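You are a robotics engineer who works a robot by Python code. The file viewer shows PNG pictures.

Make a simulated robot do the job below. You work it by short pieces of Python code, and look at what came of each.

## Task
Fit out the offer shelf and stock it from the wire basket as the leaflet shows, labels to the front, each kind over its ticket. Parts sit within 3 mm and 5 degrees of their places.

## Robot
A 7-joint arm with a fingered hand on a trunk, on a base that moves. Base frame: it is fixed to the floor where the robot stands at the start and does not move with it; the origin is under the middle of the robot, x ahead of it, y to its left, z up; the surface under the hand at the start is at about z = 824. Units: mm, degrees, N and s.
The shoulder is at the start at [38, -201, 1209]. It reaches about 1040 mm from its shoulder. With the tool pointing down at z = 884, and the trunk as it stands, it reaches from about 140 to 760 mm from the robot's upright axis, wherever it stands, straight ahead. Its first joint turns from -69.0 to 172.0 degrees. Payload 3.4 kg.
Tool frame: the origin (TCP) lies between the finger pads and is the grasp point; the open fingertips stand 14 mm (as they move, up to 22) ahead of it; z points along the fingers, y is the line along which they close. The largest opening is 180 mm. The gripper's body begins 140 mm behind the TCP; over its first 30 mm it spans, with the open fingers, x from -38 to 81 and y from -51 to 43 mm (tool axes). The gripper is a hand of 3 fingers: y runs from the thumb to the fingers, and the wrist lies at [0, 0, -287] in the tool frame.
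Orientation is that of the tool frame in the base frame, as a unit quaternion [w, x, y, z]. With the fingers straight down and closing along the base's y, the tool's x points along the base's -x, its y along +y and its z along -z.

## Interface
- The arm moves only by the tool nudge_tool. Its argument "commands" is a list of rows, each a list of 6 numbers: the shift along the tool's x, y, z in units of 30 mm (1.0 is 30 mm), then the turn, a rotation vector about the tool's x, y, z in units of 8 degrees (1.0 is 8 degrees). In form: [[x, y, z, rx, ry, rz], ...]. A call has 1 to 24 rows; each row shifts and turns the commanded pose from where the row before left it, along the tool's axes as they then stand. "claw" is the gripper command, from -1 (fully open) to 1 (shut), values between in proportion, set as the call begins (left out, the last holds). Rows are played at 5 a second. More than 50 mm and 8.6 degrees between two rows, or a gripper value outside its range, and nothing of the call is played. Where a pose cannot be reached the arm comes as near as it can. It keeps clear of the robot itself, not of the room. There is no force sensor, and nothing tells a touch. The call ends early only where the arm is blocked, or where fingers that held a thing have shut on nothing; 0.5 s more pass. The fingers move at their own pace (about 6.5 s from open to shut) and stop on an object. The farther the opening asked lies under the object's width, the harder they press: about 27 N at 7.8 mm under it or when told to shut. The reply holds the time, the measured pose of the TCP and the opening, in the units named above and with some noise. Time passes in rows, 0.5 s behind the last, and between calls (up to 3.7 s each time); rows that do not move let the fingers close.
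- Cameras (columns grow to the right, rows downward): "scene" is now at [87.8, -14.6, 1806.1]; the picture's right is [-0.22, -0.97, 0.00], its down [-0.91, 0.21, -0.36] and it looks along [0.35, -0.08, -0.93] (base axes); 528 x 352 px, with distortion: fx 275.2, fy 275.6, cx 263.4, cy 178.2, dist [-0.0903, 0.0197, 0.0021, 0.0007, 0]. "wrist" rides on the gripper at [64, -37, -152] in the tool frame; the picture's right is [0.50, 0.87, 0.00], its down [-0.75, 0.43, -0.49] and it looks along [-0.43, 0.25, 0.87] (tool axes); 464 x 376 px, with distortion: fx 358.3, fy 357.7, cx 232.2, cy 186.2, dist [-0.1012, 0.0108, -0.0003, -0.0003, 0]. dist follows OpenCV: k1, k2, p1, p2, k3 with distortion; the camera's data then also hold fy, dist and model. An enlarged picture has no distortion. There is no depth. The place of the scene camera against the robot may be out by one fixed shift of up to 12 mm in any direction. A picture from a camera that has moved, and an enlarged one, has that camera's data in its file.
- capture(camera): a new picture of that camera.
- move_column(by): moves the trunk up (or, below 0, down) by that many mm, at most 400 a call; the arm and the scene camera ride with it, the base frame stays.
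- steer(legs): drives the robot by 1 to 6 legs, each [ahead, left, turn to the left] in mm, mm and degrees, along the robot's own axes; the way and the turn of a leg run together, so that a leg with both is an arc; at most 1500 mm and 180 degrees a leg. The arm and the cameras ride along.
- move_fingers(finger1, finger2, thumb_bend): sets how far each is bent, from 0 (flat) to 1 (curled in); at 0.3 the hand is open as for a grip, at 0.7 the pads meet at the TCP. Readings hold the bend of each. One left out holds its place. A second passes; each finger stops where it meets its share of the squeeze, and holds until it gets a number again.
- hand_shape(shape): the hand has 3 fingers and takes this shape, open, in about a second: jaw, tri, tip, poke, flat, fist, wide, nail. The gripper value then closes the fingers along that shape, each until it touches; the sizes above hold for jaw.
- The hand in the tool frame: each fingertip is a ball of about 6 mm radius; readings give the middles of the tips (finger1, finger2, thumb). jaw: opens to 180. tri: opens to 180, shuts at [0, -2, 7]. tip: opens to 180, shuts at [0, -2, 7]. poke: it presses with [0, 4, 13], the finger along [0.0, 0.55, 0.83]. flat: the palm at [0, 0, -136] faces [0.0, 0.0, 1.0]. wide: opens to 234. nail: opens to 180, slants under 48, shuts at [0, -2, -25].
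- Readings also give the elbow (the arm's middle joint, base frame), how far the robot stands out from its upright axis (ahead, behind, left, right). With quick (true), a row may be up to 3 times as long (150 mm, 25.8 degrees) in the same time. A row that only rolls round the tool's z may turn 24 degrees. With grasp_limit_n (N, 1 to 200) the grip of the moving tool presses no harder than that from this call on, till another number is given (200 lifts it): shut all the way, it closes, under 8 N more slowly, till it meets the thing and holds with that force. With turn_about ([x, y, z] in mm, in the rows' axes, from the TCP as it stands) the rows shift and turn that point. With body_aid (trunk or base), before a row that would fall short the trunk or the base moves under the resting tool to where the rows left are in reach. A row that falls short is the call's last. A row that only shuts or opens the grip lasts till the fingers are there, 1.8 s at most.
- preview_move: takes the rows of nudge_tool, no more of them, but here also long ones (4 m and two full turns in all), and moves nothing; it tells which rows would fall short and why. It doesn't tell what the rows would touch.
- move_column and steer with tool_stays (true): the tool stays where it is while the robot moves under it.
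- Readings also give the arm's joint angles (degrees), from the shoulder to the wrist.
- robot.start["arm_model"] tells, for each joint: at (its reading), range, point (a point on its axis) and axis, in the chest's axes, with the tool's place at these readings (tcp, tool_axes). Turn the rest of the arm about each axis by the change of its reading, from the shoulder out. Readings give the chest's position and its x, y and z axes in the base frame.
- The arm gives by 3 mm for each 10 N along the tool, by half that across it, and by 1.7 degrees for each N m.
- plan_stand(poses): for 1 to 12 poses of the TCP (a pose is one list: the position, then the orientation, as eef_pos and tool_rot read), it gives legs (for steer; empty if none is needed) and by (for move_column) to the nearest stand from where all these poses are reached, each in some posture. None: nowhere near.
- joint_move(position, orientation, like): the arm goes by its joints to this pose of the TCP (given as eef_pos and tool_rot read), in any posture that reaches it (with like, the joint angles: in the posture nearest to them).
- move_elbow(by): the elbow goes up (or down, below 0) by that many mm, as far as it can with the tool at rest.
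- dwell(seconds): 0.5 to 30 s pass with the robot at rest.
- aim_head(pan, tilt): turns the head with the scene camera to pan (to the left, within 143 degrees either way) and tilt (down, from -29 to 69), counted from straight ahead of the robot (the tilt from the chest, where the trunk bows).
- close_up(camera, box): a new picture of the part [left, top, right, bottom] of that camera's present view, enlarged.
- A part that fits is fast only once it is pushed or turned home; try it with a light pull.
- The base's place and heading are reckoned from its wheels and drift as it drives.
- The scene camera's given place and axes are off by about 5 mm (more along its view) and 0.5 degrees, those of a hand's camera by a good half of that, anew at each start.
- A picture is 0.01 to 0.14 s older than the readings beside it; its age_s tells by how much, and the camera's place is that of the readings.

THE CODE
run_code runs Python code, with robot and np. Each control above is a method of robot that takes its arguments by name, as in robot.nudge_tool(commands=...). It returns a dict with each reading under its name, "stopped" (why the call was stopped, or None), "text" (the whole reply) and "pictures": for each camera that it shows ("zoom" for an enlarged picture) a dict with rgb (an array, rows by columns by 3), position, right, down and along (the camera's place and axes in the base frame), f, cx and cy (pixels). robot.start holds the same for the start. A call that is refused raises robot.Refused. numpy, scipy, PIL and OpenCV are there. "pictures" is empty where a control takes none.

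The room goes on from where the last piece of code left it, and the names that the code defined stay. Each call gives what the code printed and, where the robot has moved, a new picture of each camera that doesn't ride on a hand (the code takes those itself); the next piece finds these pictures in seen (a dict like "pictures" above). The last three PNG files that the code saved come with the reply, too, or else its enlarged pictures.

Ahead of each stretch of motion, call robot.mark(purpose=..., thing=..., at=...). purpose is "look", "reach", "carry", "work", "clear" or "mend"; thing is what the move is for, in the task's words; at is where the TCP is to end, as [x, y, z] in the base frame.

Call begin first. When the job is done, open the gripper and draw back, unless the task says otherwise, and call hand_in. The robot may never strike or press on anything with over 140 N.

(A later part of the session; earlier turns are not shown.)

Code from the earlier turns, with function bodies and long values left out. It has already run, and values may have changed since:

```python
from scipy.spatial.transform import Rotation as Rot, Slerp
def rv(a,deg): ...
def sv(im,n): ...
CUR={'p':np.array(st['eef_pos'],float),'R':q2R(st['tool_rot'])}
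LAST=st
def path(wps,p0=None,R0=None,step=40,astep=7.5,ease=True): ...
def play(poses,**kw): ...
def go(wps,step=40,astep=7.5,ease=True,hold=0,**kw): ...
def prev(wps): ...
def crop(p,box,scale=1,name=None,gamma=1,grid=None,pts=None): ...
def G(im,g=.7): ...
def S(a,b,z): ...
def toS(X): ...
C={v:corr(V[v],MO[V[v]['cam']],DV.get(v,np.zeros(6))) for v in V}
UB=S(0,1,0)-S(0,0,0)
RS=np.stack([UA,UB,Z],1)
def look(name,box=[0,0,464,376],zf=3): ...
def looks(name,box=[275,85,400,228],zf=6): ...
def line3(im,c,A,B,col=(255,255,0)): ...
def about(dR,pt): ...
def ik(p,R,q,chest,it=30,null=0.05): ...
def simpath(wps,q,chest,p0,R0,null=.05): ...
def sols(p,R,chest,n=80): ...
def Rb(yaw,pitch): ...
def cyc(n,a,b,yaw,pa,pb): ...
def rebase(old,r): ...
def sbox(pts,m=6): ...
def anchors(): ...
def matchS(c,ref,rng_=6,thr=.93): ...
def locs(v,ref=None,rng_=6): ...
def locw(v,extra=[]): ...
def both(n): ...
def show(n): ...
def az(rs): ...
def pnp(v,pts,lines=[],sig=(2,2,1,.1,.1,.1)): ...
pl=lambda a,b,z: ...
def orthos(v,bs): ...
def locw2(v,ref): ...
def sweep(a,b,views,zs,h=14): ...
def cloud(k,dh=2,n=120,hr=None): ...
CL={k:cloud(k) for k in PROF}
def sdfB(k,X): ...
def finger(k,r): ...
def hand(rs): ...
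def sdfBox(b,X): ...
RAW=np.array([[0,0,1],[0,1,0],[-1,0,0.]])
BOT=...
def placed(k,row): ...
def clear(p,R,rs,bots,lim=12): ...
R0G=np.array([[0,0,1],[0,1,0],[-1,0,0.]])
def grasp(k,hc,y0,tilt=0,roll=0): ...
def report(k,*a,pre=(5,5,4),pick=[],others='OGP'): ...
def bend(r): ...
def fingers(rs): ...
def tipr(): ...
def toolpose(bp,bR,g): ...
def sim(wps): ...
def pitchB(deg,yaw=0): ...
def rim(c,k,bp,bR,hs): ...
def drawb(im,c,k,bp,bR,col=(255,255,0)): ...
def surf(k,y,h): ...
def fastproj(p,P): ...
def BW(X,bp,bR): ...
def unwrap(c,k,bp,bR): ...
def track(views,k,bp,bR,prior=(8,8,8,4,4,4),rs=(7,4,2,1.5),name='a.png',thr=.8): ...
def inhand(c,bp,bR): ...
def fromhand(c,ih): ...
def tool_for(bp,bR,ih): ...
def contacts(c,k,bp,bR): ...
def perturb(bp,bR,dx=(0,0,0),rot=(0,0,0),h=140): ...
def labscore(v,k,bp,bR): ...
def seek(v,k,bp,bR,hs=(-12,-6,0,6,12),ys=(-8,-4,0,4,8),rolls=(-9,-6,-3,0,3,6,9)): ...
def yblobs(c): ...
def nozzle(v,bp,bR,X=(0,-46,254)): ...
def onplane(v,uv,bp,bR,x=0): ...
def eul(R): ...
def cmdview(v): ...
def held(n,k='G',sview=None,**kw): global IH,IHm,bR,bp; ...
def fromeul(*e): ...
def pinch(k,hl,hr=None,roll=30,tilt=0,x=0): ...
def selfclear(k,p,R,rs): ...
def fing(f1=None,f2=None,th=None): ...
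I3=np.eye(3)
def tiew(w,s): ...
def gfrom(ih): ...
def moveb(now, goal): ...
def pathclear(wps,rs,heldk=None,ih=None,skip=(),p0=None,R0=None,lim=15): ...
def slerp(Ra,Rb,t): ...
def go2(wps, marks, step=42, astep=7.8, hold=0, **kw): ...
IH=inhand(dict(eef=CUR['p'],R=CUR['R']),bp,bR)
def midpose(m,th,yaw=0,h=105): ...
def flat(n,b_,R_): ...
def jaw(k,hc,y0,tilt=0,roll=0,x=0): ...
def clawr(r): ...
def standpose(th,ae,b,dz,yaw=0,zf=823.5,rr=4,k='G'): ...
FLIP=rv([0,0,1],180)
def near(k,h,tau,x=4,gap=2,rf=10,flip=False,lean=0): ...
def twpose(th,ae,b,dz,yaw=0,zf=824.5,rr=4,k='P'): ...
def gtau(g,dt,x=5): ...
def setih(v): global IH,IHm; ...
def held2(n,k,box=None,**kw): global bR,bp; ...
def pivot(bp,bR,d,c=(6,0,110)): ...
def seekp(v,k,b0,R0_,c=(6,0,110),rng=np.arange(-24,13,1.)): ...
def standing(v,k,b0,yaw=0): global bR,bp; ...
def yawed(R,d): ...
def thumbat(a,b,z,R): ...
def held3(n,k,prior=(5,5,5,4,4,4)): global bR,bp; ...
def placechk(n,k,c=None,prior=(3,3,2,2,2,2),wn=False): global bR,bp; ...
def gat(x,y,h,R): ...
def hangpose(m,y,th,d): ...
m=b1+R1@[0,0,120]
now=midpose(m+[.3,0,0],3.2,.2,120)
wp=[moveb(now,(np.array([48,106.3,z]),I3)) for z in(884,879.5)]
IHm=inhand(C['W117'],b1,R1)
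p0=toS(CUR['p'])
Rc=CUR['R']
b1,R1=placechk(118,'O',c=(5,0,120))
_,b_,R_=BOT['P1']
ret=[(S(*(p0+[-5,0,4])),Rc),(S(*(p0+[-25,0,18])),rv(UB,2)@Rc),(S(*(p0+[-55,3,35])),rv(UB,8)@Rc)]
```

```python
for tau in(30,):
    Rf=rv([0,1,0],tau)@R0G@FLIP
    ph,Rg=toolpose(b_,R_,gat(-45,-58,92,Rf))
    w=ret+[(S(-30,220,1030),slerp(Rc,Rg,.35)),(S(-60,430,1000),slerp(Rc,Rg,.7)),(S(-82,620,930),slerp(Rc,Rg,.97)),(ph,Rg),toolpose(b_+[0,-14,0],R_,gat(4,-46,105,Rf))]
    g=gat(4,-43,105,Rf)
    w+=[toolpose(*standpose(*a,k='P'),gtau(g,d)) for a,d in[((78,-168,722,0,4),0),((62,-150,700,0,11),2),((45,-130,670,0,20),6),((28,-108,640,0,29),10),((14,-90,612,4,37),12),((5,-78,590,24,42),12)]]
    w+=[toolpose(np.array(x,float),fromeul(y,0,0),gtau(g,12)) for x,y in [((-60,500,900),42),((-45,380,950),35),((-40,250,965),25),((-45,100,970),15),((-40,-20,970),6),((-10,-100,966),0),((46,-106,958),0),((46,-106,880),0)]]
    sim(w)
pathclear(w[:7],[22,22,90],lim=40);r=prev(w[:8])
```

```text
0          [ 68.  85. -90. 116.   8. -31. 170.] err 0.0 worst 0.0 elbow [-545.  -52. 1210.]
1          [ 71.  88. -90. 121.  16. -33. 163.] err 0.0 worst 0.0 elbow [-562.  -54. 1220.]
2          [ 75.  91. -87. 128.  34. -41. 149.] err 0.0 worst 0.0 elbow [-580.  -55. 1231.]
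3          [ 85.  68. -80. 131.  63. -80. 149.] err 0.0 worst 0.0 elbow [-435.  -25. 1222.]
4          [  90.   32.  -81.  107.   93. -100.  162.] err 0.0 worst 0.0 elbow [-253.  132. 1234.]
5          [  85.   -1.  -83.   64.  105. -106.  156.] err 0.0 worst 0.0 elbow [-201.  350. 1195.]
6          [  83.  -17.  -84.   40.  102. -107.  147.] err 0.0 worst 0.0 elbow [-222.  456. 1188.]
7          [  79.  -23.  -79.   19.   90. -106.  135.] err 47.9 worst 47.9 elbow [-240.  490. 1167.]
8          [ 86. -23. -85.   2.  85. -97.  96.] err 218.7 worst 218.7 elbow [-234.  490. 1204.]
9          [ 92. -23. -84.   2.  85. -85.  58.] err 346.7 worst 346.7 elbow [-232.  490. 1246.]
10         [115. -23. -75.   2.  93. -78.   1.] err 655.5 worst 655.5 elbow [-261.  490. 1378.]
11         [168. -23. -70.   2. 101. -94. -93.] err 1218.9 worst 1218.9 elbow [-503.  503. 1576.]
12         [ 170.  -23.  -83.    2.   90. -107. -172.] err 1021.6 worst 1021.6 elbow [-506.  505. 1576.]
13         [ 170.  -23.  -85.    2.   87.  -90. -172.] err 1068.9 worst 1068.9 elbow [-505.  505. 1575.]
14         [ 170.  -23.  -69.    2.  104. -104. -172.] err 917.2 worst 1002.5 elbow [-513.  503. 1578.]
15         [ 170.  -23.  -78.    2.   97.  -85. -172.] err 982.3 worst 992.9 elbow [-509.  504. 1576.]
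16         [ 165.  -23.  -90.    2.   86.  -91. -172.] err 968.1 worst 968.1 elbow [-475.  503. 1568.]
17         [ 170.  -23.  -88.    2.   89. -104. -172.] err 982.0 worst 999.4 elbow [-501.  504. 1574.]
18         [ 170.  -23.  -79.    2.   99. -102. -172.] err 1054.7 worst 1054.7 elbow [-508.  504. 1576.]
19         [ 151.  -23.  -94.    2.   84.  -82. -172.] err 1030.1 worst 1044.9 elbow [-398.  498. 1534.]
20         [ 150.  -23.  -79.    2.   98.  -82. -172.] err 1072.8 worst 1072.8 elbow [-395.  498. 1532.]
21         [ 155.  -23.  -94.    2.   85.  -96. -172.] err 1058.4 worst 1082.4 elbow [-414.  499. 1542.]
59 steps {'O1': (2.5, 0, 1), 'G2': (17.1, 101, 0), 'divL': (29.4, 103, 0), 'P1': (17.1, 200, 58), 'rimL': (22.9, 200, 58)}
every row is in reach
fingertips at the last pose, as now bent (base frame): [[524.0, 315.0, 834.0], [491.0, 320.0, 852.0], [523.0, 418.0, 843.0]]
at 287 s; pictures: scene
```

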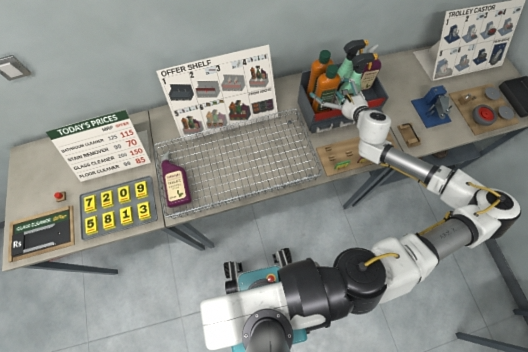

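```python
tau=24
Rf=rv([0,1,0],tau)@R0G@FLIP
ph,Rg=toolpose(b_,R_,gat(-48,-58,88,Rf))
w=ret+[(S(-30,220,1030),slerp(Rc,Rg,.35)),(S(-60,430,1000),slerp(Rc,Rg,.72)),(S(-84,620,935),slerp(Rc,Rg,.98)),(ph,Rg),toolpose(b_+[0,-14,0],R_,gat(4,-46,105,Rf))]
g=gat(4,-43,105,Rf)
w+=[toolpose(*standpose(*a,k='P'),gtau(g,d)) for a,d in[((78,-168,722,0,4),0),((62,-150,700,0,11),3),((45,-130,670,0,20),9),((28,-108,640,0,29),15),((14,-90,612,4,37),16),((5,-78,590,24,42),16)]]
w+=[toolpose(np.array(x,float),fromeul(y,0,0),gtau(g,16)) for x,y in [((-60,500,900),42),((-45,380,950),35),((-40,250,965),25),((-45,100,970),15),((-40,-20,970),6),((-10,-100,966),0),((46,-106,958),0),((46,-106,880),0)]]
sim(w)
```

```text
0          [ 68.  85. -90. 116.   8. -31. 170.] err 0.0 worst 0.0 elbow [-545.  -52. 1210.]
1          [ 71.  88. -90. 121.  16. -33. 163.] err 0.0 worst 0.0 elbow [-562.  -54. 1220.]
2          [ 75.  91. -87. 128.  34. -41. 149.] err 0.0 worst 0.0 elbow [-580.  -55. 1231.]
3          [ 84.  70. -81. 132.  61. -78. 151.] err 0.0 worst 0.0 elbow [-442.  -28. 1221.]
4          [ 90.  33. -81. 110.  91. -99. 163.] err 0.0 worst 0.0 elbow [-257.  126. 1232.]
5          [  85.    2.  -83.   73.  102. -103.  161.] err 0.0 worst 0.0 elbow [-200.  328. 1198.]
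6          [  83.  -10.  -84.   58.  100. -102.  157.] err 0.0 worst 0.0 elbow [-210.  408. 1185.]
7          [  80.  -14.  -87.   46.   97. -100.  149.] err 0.0 worst 0.0 elbow [-220.  437. 1164.]
8          [ 83.  -6. -89.  69.  92. -93. 158.] err 0.0 worst 0.0 elbow [-206.  382. 1178.]
9          [ 86.   1. -91.  88.  83. -88. 163.] err 0.0 worst 0.0 elbow [-201.  331. 1195.]
10         [ 87.  10. -93. 104.  73. -84. 162.] err 0.0 worst 0.0 elbow [-204.  272. 1205.]
11         [ 87.  21. -96. 118.  61. -77. 158.] err 0.0 worst 0.0 elbow [-223.  201. 1201.]
12         [ 83.  35. -98. 129.  43. -66. 153.] err 0.0 worst 0.0 elbow [-267.  119. 1178.]
13         [ 79.  45. -98. 133.  35. -54. 148.] err 0.0 worst 0.0 elbow [-314.   64. 1169.]
14         [ 84.  59. -96. 135.  43. -44. 138.] err 0.0 worst 0.0 elbow [-383.    4. 1202.]
15         [ 92.  74. -95. 135.  60. -42. 126.] err 0.0 worst 0.0 elbow [-467.  -37. 1236.]
16         [ 95.  86. -94. 132.  70. -43. 116.] err 0.0 worst 0.0 elbow [-549.  -53. 1239.]
17         [ 97.  95. -92. 123.  81. -43. 103.] err 0.0 worst 0.0 elbow [-611.  -54. 1236.]
18         [ 98.  97. -92. 111.  86. -44.  96.] err 0.0 worst 0.0 elbow [-622.  -53. 1235.]
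19         [ 97.  92. -92.  97.  88. -43.  92.] err 0.0 worst 0.0 elbow [-589.  -55. 1238.]
20         [ 97.  83. -93.  87.  90. -42.  90.] err 0.0 worst 0.0 elbow [-531.  -51. 1242.]
21         [ 90.  83. -97.  86.  90. -31.  90.] err 0.0 worst 0.0 elbow [-526.  -51. 1231.]
at 287 s; pictures: none, as the robot has not moved
```

```python
ret=[(S(*(p0+[-5,-1.5,4])),Rc),(S(*(p0+[-25,-1.5,18])),rv(UB,2)@Rc),(S(*(p0+[-55,2,35])),rv(UB,8)@Rc)]
go(ret,step=20)
robot.mark(purpose='reach',thing='toilet cleaner bottle',at=w[7][0].round(0).tolist())
go(w[3:7],step=45,astep=8)
fing(f1=17,f2=17,th=101)
c=look('W119');BB=[140,90,330,230];looks('B119',BB)
bp,bR=track(['W119'],'P',b_,R_,prior=(8,8,8,.001,.001,4),rs=(9,7,4,2,1.5),name=None);print(Rot.from_matrix(bR@RAW.T).as_rotvec(degrees=True));contacts(c,'P',bp,bR)
q=crop(C['B119'],[0,250,450,850],2);im=G(q['rgb']).copy();line3(im,q,S(-200,800,872),S(80,800,872),(255,0,0));sv(im,'b.png')
im=G(c['rgb']).copy();line3(im,c,S(-200,800,872),S(-40,800,872),(255,0,0));sv(im,'c.png')
```

```text
t 288.6 pos [477.8, -282.3, 1039.8] err [-0.73  1.71  1.05] aerr [-0.07 -0.21  0.1 ] w 87.8 stop None
   q [73.1, 91.4, -84.9, 128.5, 33.7, -41.2, 149.6] tips [[19.4, 11.0, 6.3], [-19.0, 10.7, 6.8], [0.2, -88.6, 6.9]] elbow [-107.4, -321.0, 1235.9] chest [-25.7, 256.5, 1240.8]
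t 293.1 pos [495.0, 333.7, 900.6] err [ 0.15  0.79 -2.87] aerr [-0.29 -0.37 -0.14] w 87.8 stop None
   q [86.2, -8.2, -88.9, 61.3, 105.4, -98.3, 157.8] tips [[19.4, 11.0, 6.3], [-19.0, 10.7, 6.8], [0.2, -88.6, 6.9]] elbow [337.4, 70.2, 1201.9] chest [-20.6, 261.5, 1240.1]
t 294.0 pos [495.0, 333.6, 900.5] err [ 0.15  0.69 -2.97] aerr [-0.29 -0.37 -0.14] w 96.4 stop None
   q [86.2, -8.2, -88.9, 61.3, 105.4, -98.3, 157.8] tips [[16.1, 8.6, 6.9], [-14.9, 9.3, 7.0], [0.0, -101.4, 5.9]] elbow [337.4, 70.2, 1201.9] chest [-20.6, 261.6, 1240.1]
   r [ 18.24  17.55 101.4 ]
P n [237] res 0.06 delta [-0.98 -0.9  -0.41  0.    0.   -0.01] base [-176.96  743.36  848.39]
[ 0.   0.  -0.2]
   tip [-39.48 -64.91 104.43] [34.15]
   tip [-51.82 -65.51  75.99] [43.99]
   tip [-46.4   45.15  90.29] [28.73]
at 294 s; pictures: scene, b.png, c.png
```

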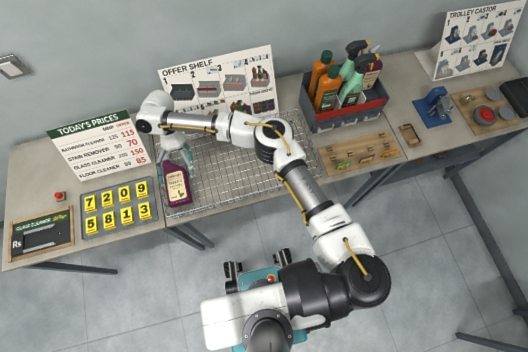

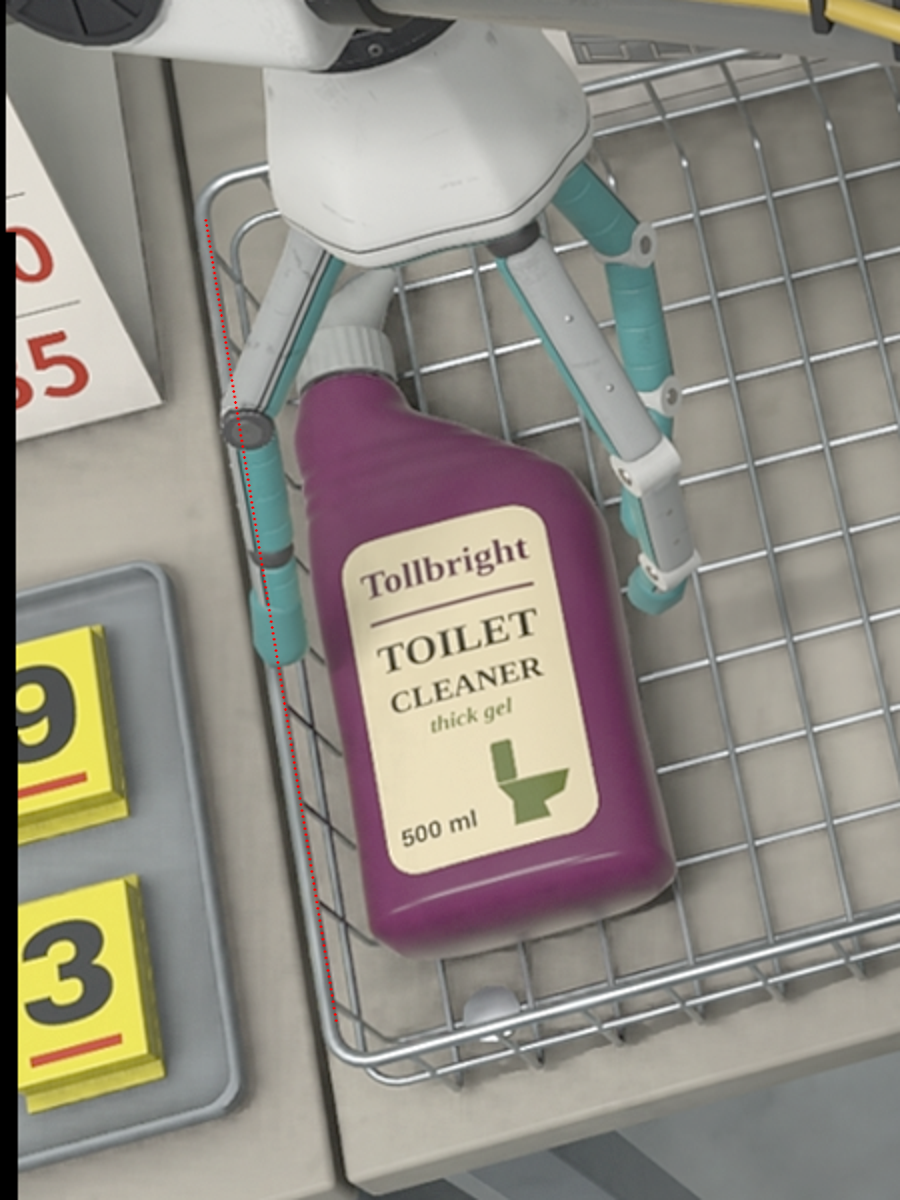

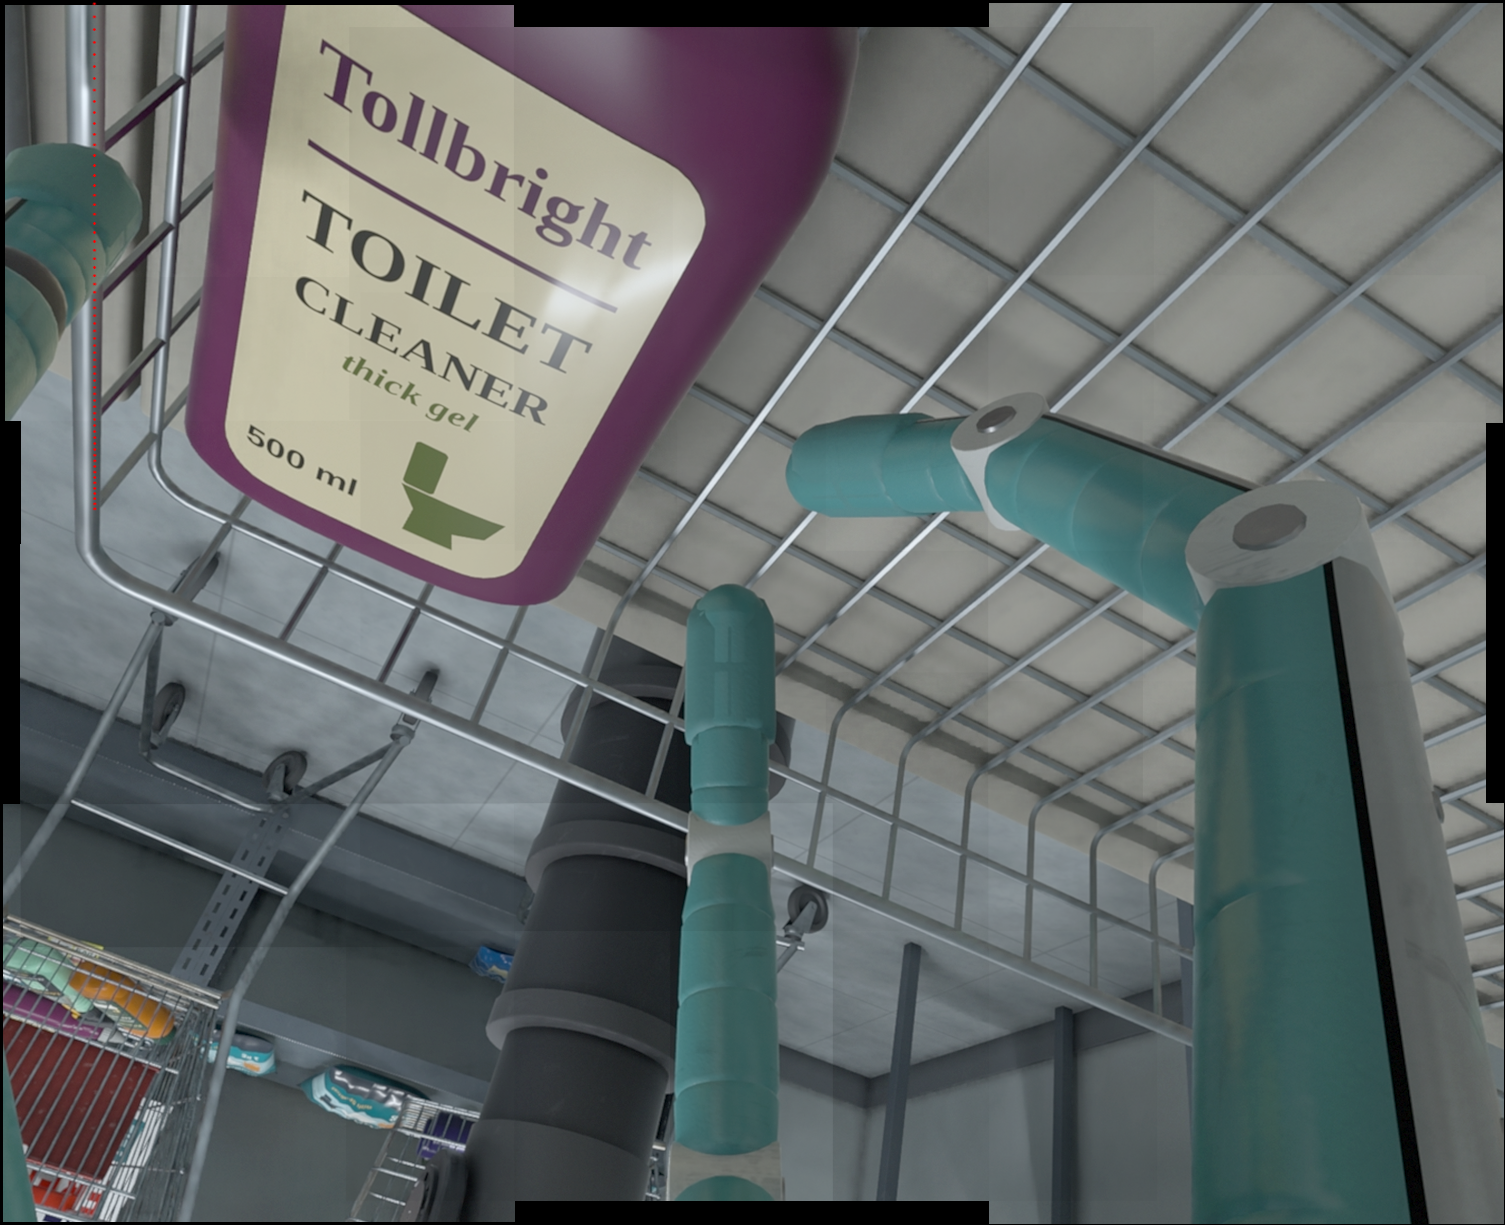

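```python
flat('P1',bp,bR);_,b_,R_=BOT['P1'];M=RS@R_;t0=np.array([-46.4,45.15,90.3])
go([(CUR['p']+M@(np.array(d,float)-t0),None) for d in[(-17.5,44.3,83),(-14,39,83),(-4,34.5,84)]],step=9)
c=look('W120');looks('B120',BB)
b0,R0_=seek('B120','P',b_,R_,hs=(-4,0,4),ys=(-18,-14,-10,-6),rolls=(-9,-6,-3,0,3,6,9))
b0,R0_=track(['B120'],'P',b0,R0_,prior=(8,8,1e-4,1e-4,1e-4,4),name=None)
bp,bR=track(['W120'],'P',b0,R0_,prior=(8,8,8,.001,.001,4));print(Rot.from_matrix(bR@RAW.T).as_rotvec(degrees=True));contacts(c,'P',bp,bR)
```

```text
P1 [-176.96  743.36  848.39] -0.20405462696409724
t 296.0 pos [488.7, 323.7, 860.0] err [ 1.71  0.34 -1.07] aerr [-0.01 -0.27  0.04] w 91.0 stop None
   q [82.8, -6.2, -90.5, 63.7, 103.0, -95.6, 157.5] tips [[16.1, 8.6, 6.9], [-14.9, 9.3, 7.0], [-0.4, -95.6, 7.7]] elbow [333.0, 54.3, 1178.1] chest [-20.7, 261.8, 1240.1]
seek (np.float64(0.7994639902219444), -18, -4, 0)
P n [253] res 0.10 delta [ 1.53 -3.65 -0.    0.    0.   -6.63] base [-178.85  732.11  848.39]
P n [253] res 0.07 delta [-0.76 -2.48  0.69  0.    0.    0.2 ] base [-179.64  729.33  849.08]
[ 0.    0.   -6.64]
   tip [  1.22 -50.57 107.79] [4.86]
   tip [-11.14 -54.47  79.62] [10.15]
   tip [-4.77 51.23 80.77] [5.82]
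at 296 s; pictures: scene, a.png
```

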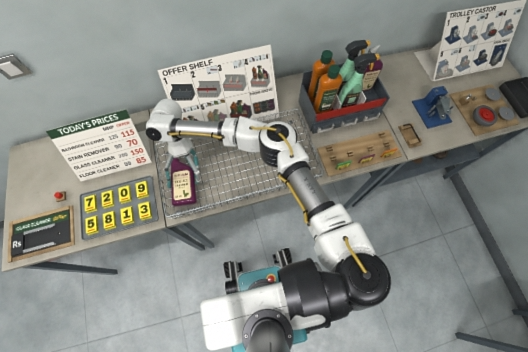

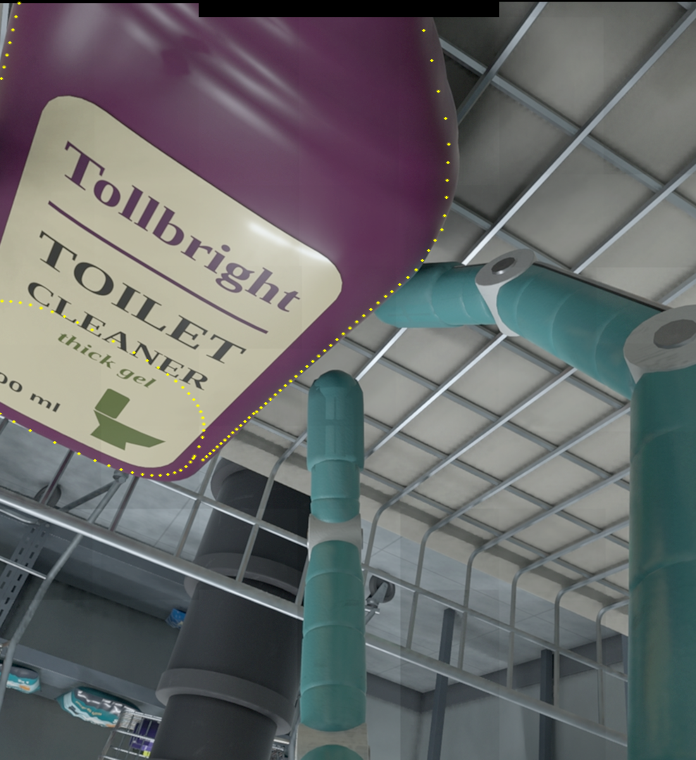

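```python
flat('P1',bp,bR);_,b_,R_=BOT['P1']
err=(c['eef']-CUR['p'])*.7
pg,Rg=toolpose(b_,R_,gat(4.5,-46.5,106,Rf));pg=pg-err
sim([(pg,Rg)])
fing(th=103)
go([(pg,Rg)],step=9,astep=4)
c=look('W121')
bp,bR=track(['W121'],'P',b_,R_,prior=(8,8,8,.001,.001,4),name=None);print(Rot.from_matrix(bR@RAW.T).as_rotvec(degrees=True));contacts(c,'P',bp,bR);setih('W121')
T_=[bR.T@(toS(c['eef']+c['R']@np.array(t))-bp) for t in LAST['fingertips']]
if abs(T_[2][2]-(T_[0][2]+T_[1][2])/2)<7 and 1<T_[2][0]<7:
    fing(f1=6,f2=6,th=77)
    if tipr()[2]>93.5: fing(th=76)
    held3(122,'P');print(Rot.from_matrix(bR@RAW.T).as_rotvec(degrees=True))
else: sv(G(c['rgb']),'a.png')
```

```text
P1 [-179.64  729.33  849.08] -6.63973787664549
0          [ 82.  -6. -90.  61. 103. -94. 160.] err 0.0 worst 0.0 elbow [-203.  385. 1171.]
t 297.0 pos [488.5, 323.3, 859.8] err [ 1.51 -0.06 -1.27] aerr [-0.29 -0.25 -0.13] w 97.5 stop None
   q [82.8, -6.4, -90.6, 63.6, 103.0, -95.7, 157.5] tips [[16.1, 8.6, 6.9], [-14.9, 9.3, 7.0], [0.2, -101.6, 4.9]] elbow [333.3, 57.5, 1177.1] chest [-20.6, 261.5, 1240.1]
   r [ 18.24  17.55 101.6 ]
t 298.2 pos [500.4, 315.8, 850.4] err [ 0.35 -0.78 -1.14] aerr [-0.11 -0.12 -0.09] w 97.5 stop None
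   q [81.9, -5.5, -90.1, 61.4, 102.8, -94.0, 160.5] tips [[16.1, 8.6, 6.9], [-14.9, 9.3, 7.0], [0.2, -101.6, 4.9]] elbow [331.9, 52.6, 1171.4] chest [-20.6, 261.4, 1240.1]
P n [246] res 0.09 delta [-0.82  0.42  0.86  0.    0.   -0.14] base [-180.43  729.97  849.94]
[ 0.    0.   -6.78]
   tip [ 11.77 -56.49 121.57] [11.94]
   tip [ -0.7  -57.2   93.18] [11.49]
   tip [  3.61  53.71 107.74] [7.93]
t 299.4 pos [501.1, 315.8, 849.7] err [ 1.05 -0.78 -1.84] aerr [-0.13 -0.09 -0.21] w 83.2 stop None
   q [81.9, -5.5, -90.2, 61.4, 102.7, -94.0, 160.6] tips [[5.4, 2.1, 7.9], [-4.8, 3.9, 7.6], [0.9, -94.8, 4.5]] elbow [331.9, 52.6, 1171.4] chest [-20.4, 261.4, 1240.1]
   r [ 5.73  6.11 94.8 ]
t 300.8 pos [500.6, 315.7, 849.7] err [ 0.55 -0.88 -1.84] aerr [-0.13 -0.23 -0.09] w 82.4 stop None
   q [81.8, -5.4, -90.1, 61.5, 102.7, -93.9, 160.6] tips [[4.8, 5.7, 8.4], [-5.1, 8.4, 7.0], [-0.5, -90.7, 4.8]] elbow [331.9, 52.6, 1171.4] chest [-20.3, 261.4, 1240.1]
   r [ 7.01  8.62 90.7 ]
P n [253] res 0.08 delta [-1.71 -6.59  0.32 -0.15  0.28 -1.77] base [-181.7   726.38  849.92]
  eul [-146.16   89.76 -137.6 ] lowest 824.5 r [ 7.01  8.62 90.7 ]
   tip [  8.94 -46.12 113.02] [1.7]
   tip [  3.7  -49.11 104.6 ] [3.48]
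   tip [  3.31  50.11 106.54] [4.36]
[-0.15  0.19 -8.56]
at 301 s; pictures: scene, a.png
```

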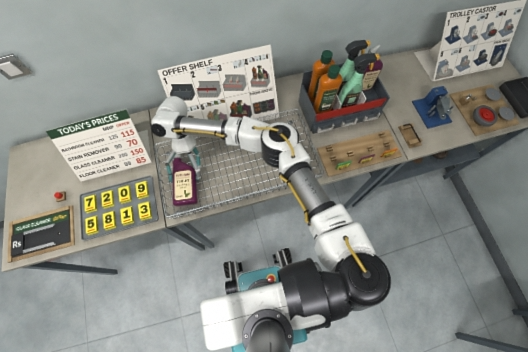

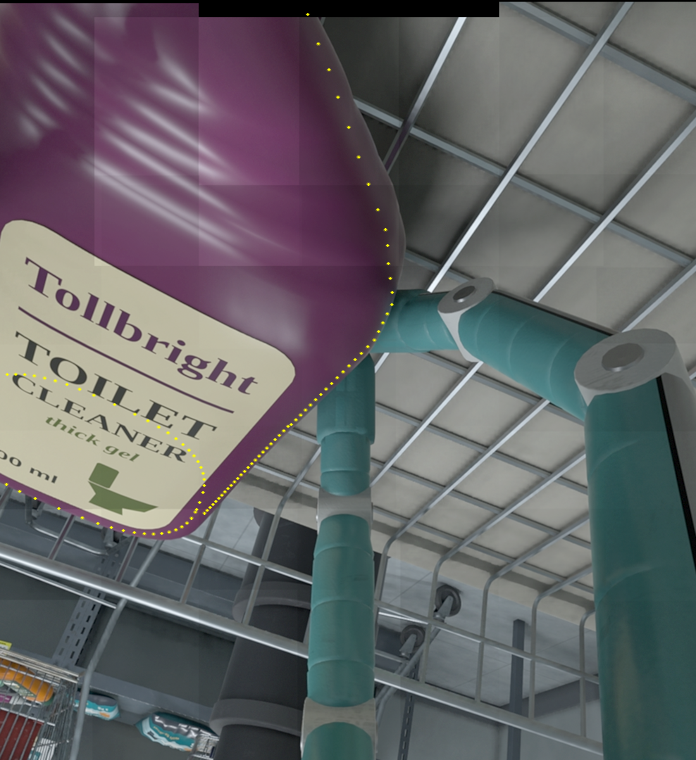

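```python
setih('W122');g0=gfrom(IH)
planP=[((78,-174,720,0,-3),2),((62,-156,703,0,6),8),((45,-134,676,0,17),14),((28,-110,646,0,28),15),((14,-92,618,3,36),15),((4,-78,596,24,41),15)]
wpB=[toolpose(*standpose(*a,k='P',zf=825),gtau(g0,d)) for a,d in planP]
pathclear(wpB,[7,7,92],'P',IH,skip=['P1'],lim=30);sim(wpB);r=prev(wpB)
if 'every row' in r['text']:
    robot.mark(purpose='carry',thing='toilet cleaner bottle',at=toolpose(*placed('P','f')[1:],gtau(g0,15))[0].round(0).tolist())
    go(wpB[:3],step=16,astep=6)
    c=look('W123')
    b0,R0_=seekp('W123','P',*fromhand(c,IHm),c=(5,0,107))
    bp,bR=track(['W123'],'P',b0,R0_,prior=(2,2,2,1,1,1),rs=(6,4,2,1.5));print(eul(bR),(CL['P']@bR.T+bp)[:,2].min());contacts(c,'P',bp,bR)
```

```text
23 steps {'floor': (20.7, 0, 0), 'rimL': (23.7, 201, 2), 'b-rimL': (28.4, 0, 0), 'b-rimF': (27.9, 0, 0), 'b-floor': (3.5, 0, 0)}
0          [ 86.  -3. -92.  74.  97. -90. 164.] err 0.0 worst 0.0 elbow [-197.  364. 1194.]
1          [ 89.   0. -94.  85.  91. -87. 163.] err 0.0 worst 0.0 elbow [-194.  342. 1217.]
2          [ 92.   7. -96. 100.  82. -83. 162.] err 0.0 worst 0.0 elbow [-196.  295. 1234.]
3          [  92.   20. -100.  119.   62.  -74.  162.] err 0.0 worst 0.0 elbow [-214.  213. 1232.]
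4          [  88.   34. -105.  130.   40.  -64.  159.] err 0.0 worst 0.0 elbow [-257.  129. 1205.]
5          [  84.   45. -105.  135.   27.  -53.  155.] err 0.0 worst 0.0 elbow [-308.   68. 1189.]
every row is in reach
fingertips at the last pose, as now bent (base frame): [[513.0, 202.0, 960.0], [507.0, 195.0, 952.0], [456.0, 280.0, 955.0]]
t 303.3 pos [515.1, 300.1, 918.6] err [-0.53  0.62 -2.39] aerr [-0.25  0.08  0.08] w 81.3 stop None
   q [92.0, 7.1, -95.9, 100.5, 81.5, -83.1, 161.9] tips [[6.0, 2.2, 6.1], [-6.4, 2.7, 7.1], [-0.9, -93.9, 4.2]] elbow [324.0, -32.8, 1236.0] chest [-21.5, 260.8, 1240.0]
pivot (np.float64(0.5014272400501952), np.float64(-17.0))
P n [221] res 0.09 delta [-0.9   3.47  0.66 -0.52 -0.74 -1.29] base [-146.42  675.89  835.85]
[15.07 41.77 -1.32] 822.4369877315654
   tip [ 11.23 -45.73 113.46] [1.77]
   tip [  3.85 -46.86 103.5 ] [1.55]
   tip [  1.73  49.88 106.11] [4.21]
at 303 s; pictures: scene, a.png
```

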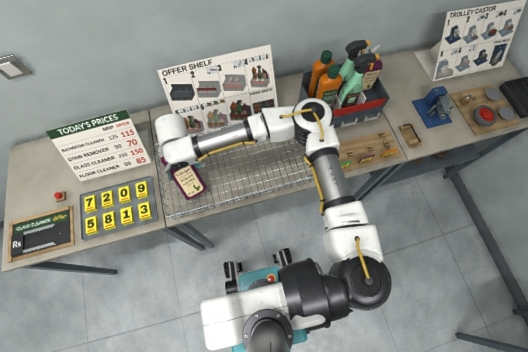

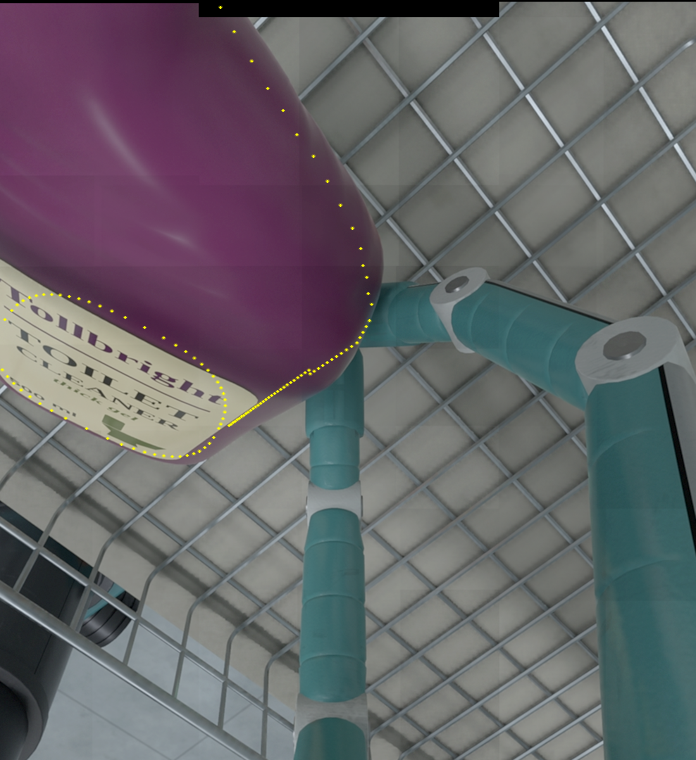

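```python
setih('W123')
wpB=[tool_for(*standpose(*a,k='P',zf=821.5),IH) for a in[(28,-110,648,0,27),(15,-92,620,0,35),(5,-82,604,4,39),(1,-76,592,25,41)]]
go(wpB,step=16,astep=6,hold=1)
c=look('W124');looks('B124',BB)
b0,R0_=seekp('W124','P',*fromhand(c,IHm),c=(5,0,107))
bp,bR=track(['W124'],'P',b0,R0_,prior=(2,2,1,1,1,1),rs=(4,2,1.5));print(eul(bR),(CL['P']@bR.T+bp)[:,2].min());contacts(c,'P',bp,bR)
```

```text
t 305.8 pos [503.9, 190.9, 960.7] err [ 0.37 -0.73 -0.98] aerr [-0.37 -0.4   0.05] w 81.3 stop None
   q [81.6, 47.1, -103.3, 134.6, 26.9, -51.4, 151.1] tips [[5.5, 1.7, 5.8], [-6.2, 3.3, 7.0], [-0.9, -93.9, 4.2]] elbow [169.9, -249.4, 1178.7] chest [-23.6, 258.4, 1239.9]
pivot (np.float64(0.7215322668992699), np.float64(5.0))
P n [225] res 0.09 delta [-0.39 -0.08 -0.67  0.82 -0.86 -0.31] base [-94.07 572.37 847.31]
[40.77  4.55 -0.12] 845.7138277214763
   tip [ 11.11 -45.36 114.29] [1.33]
   tip [  5.04 -47.6  104.33] [2.01]
   tip [  2.17  49.72 106.41] [3.98]
at 306 s; pictures: scene, a.png
```

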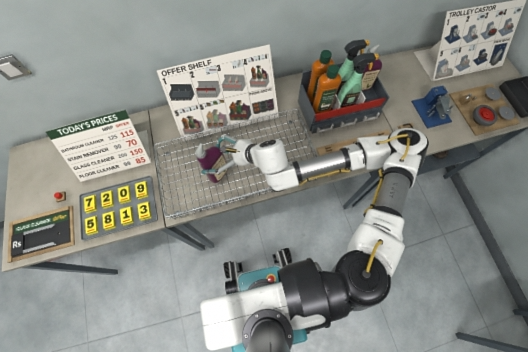

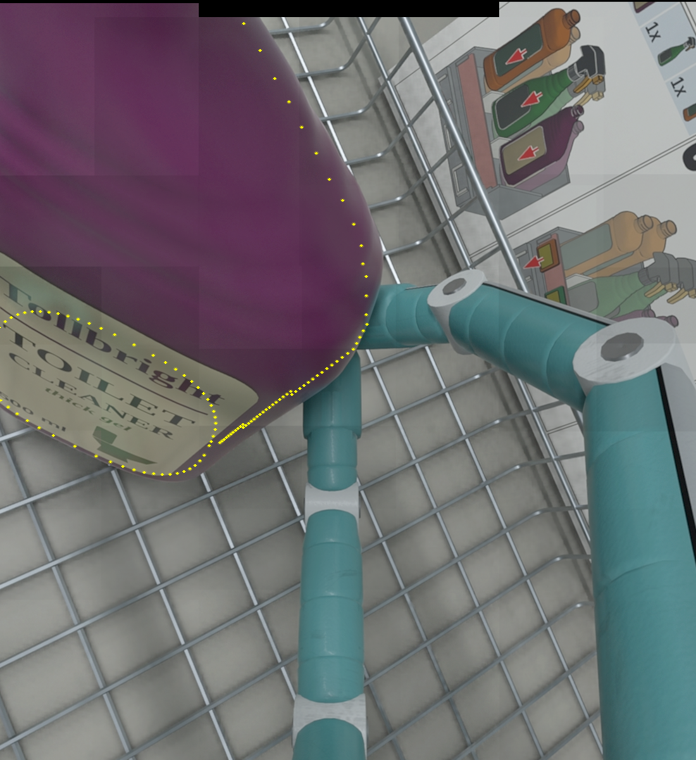

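```python
setih('W124')
wp=[tool_for(np.array(x,float),fromeul(y,p,0),IH) for x,y,p in [((-75,500,895),41,2),((-58,380,940),35,0),((-50,250,960),25,-1),((-52,100,968),14,-1),((-48,-20,968),5,-1),((-25,-95,966),0,-1),((8,-108,963),0,-1),((44,-107,957),0,-1)]]
pathclear(wp,[7,7,94],'P',IH,skip=['P1'],lim=40);sim(wp);r=prev(wp)
```

```text
66 steps {'b-floor': (29.1, 0, 0), 'b-wallL': (35.6, 0, 35), 'b-divL': (39.9, 0, 45), 'b-divR': (12.4, 0, 65), 'b-wallR': (21.6, 0, 65), 'b-rail': (31.7, 0, 64), 'b-G2': (14.8, 0, 65), 'G2': (33.3, 200, 65)}
0          [  89.   60. -103.  136.   39.  -41.  140.] err 0.0 worst 0.0 elbow [-382.    4. 1217.]
1          [  97.   76. -103.  137.   55.  -37.  125.] err 0.0 worst 0.0 elbow [-482.  -39. 1241.]
2          [ 101.   89. -102.  134.   68.  -37.  113.] err 0.0 worst 0.0 elbow [-568.  -52. 1237.]
3          [103.  98. -99. 124.  79. -40. 100.] err 0.0 worst 0.0 elbow [-627.  -50. 1228.]
4          [104. 100. -99. 112.  85. -40.  93.] err 0.0 worst 0.0 elbow [-637.  -49. 1226.]
5          [104.  96. -99. 100.  89. -40.  88.] err 0.0 worst 0.0 elbow [-610.  -52. 1231.]
6          [ 104.   90. -100.   93.   92.  -39.   85.] err 0.0 worst 0.0 elbow [-575.  -53. 1238.]
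7          [ 103.   85. -101.   87.   93.  -37.   85.] err 0.0 worst 0.0 elbow [-538.  -50. 1244.]
every row is in reach
fingertips at the last pose, as now bent (base frame): [[506.0, -516.0, 1074.0], [499.0, -517.0, 1064.0], [512.0, -421.0, 1068.0]]
at 306 s; pictures: scene
```

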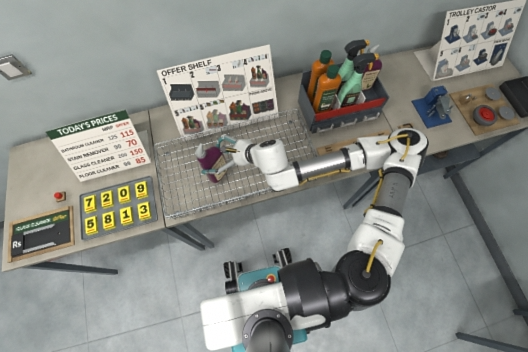

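```python
go(wp,step=38,astep=7,hold=1)
b1,R1=placechk(125,'P',c=(5,0,107))
```

```text
t 310.9 pos [500.1, -516.5, 1071.7] err [ 1.32 -1.99 -0.31] aerr [-0.47 -0.01 -0.02] w 81.3 stop None
   q [98.2, 85.3, -94.9, 88.6, 91.0, -37.4, 86.0] tips [[5.5, 1.7, 5.8], [-6.2, 3.3, 7.0], [-0.9, -93.9, 4.2]] elbow [-64.5, -324.0, 1246.1] chest [-23.8, 254.4, 1238.9]
loc S125 13 shift px [-0.39  2.83] res 0.09499625398058242
  tie [ 2.69 -0.69  0.07]
pred [  47.88 -109.89  958.89] [ 0.17 -0.95  0.03]
pivot (np.float64(0.8580381834876745), np.float64(1.5))
P n [227] res 0.09 delta [-0.02  0.07 -0.16 -0.02 -0.28  0.05] base [  45.5  -109.86  958.85]
  wrist eul [0.22 0.27 0.01]
P n [193, 170] res 0.17 delta [-0.93 -0.19  3.57  0.05 -0.38 -0.14] base [  45.17 -109.97  962.42]
  both eul [ 0.08 -0.11  0.06]
   tip [ 12.22 -45.22 110.92] [1.94]
   tip [  6.3  -47.47 100.88] [2.26]
   tip [  3.24  49.85 102.87] [4.19]
at 311 s; pictures: scene, b.png, a.png
```

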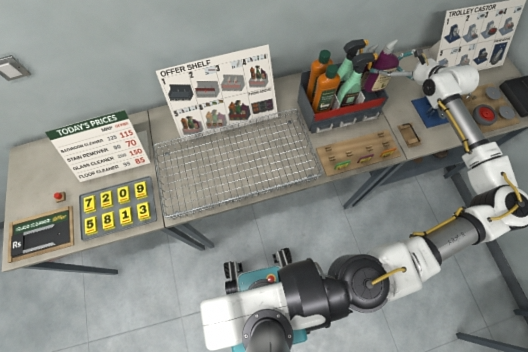

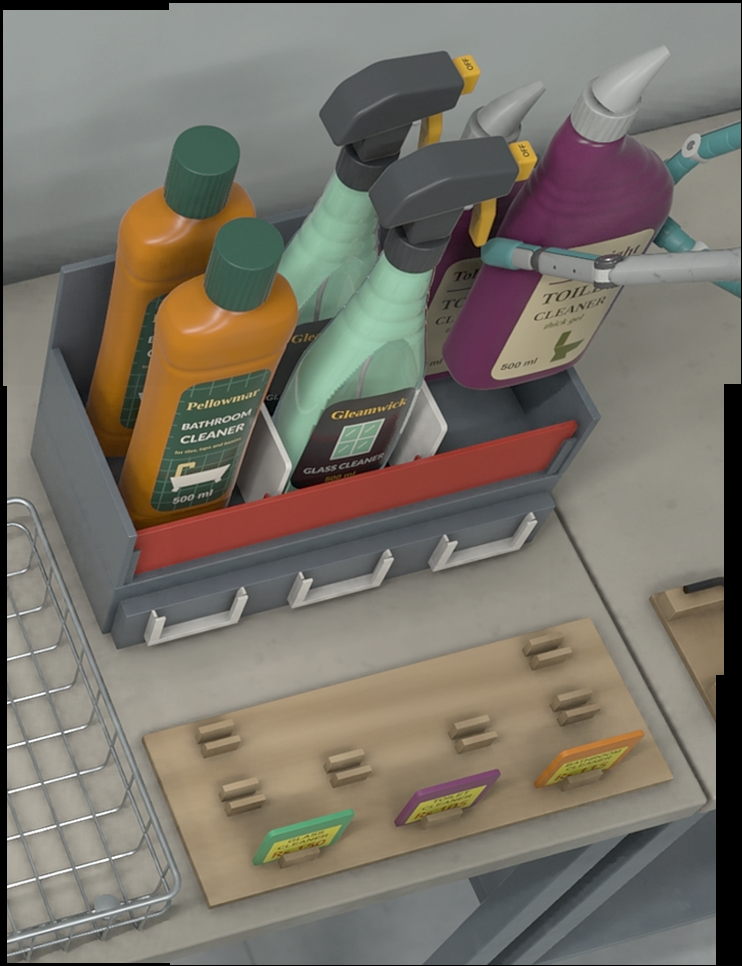

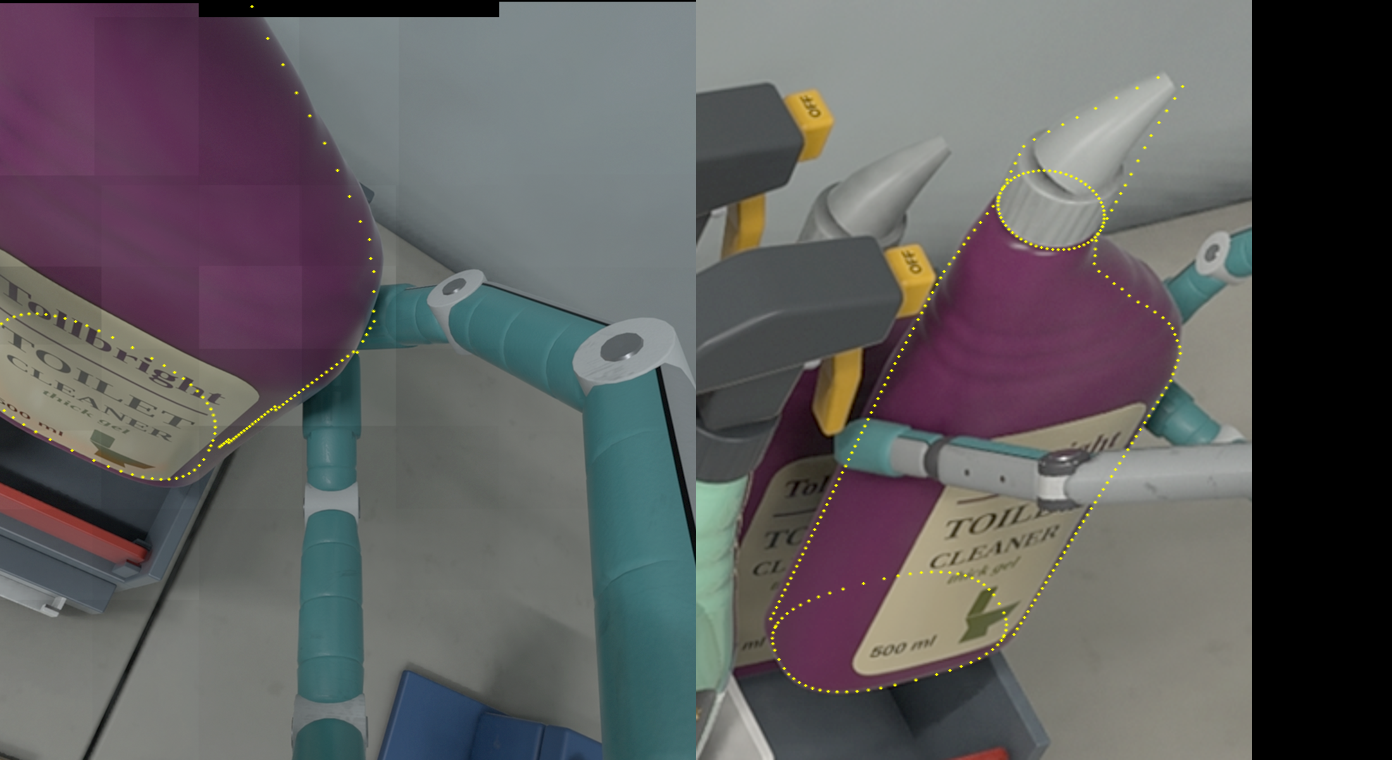

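```python
IHm=inhand(C['W125'],b1,R1)
now=(np.array([45.6,-109.6,959.5]),fromeul(.15,.2,0))
wp=[moveb(now,(np.array([48,-106.3,z]),I3)) for z in(950,890,879.5)]
ps=path(wp[:2],step=22)+path(wp[2:],*wp[1],step=5.5,ease=False)
play(ps)
b1,R1=placechk(126,'P',c=(5,0,107))
```

```text
t 312.8 pos [500.4, -513.0, 991.3] err [-0.75 -1.46 -0.71] aerr [-0.19  0.02  0.13] w 81.3 stop None
   q [95.0, 84.2, -103.7, 87.8, 91.8, -25.3, 85.7] tips [[5.5, 1.7, 5.8], [-6.2, 3.3, 7.0], [-0.9, -93.9, 4.2]] elbow [-58.6, -322.7, 1235.7] chest [-23.8, 253.0, 1240.3]
loc S126 13 shift px [-0.39  2.83] res 0.06458162524461386
  tie [ 2.53 -0.61  0.39]
pred [  45.89 -105.76  878.71] [0.28 0.14 0.22]
pivot (np.float64(0.6172259530895161), np.float64(-0.5))
P n [218] res 0.09 delta [-0.03 -0.02 -0.21  0.04  0.39 -0.09] base [  46.19 -105.71  878.46]
  wrist eul [0.19 0.03 0.27]
P n [176, 97] res 0.15 delta [-0.86 -0.4   3.44  0.15 -0.46 -0.79] base [  46.06 -105.89  881.9 ]
  both eul [-0.6  -0.43  0.41]
   tip [ 12.68 -44.79 111.36] [1.67]
   tip [  6.75 -47.14 101.35] [1.91]
   tip [  2.44  50.13 103.12] [4.44]
at 313 s; pictures: scene, b.png, a.png
```

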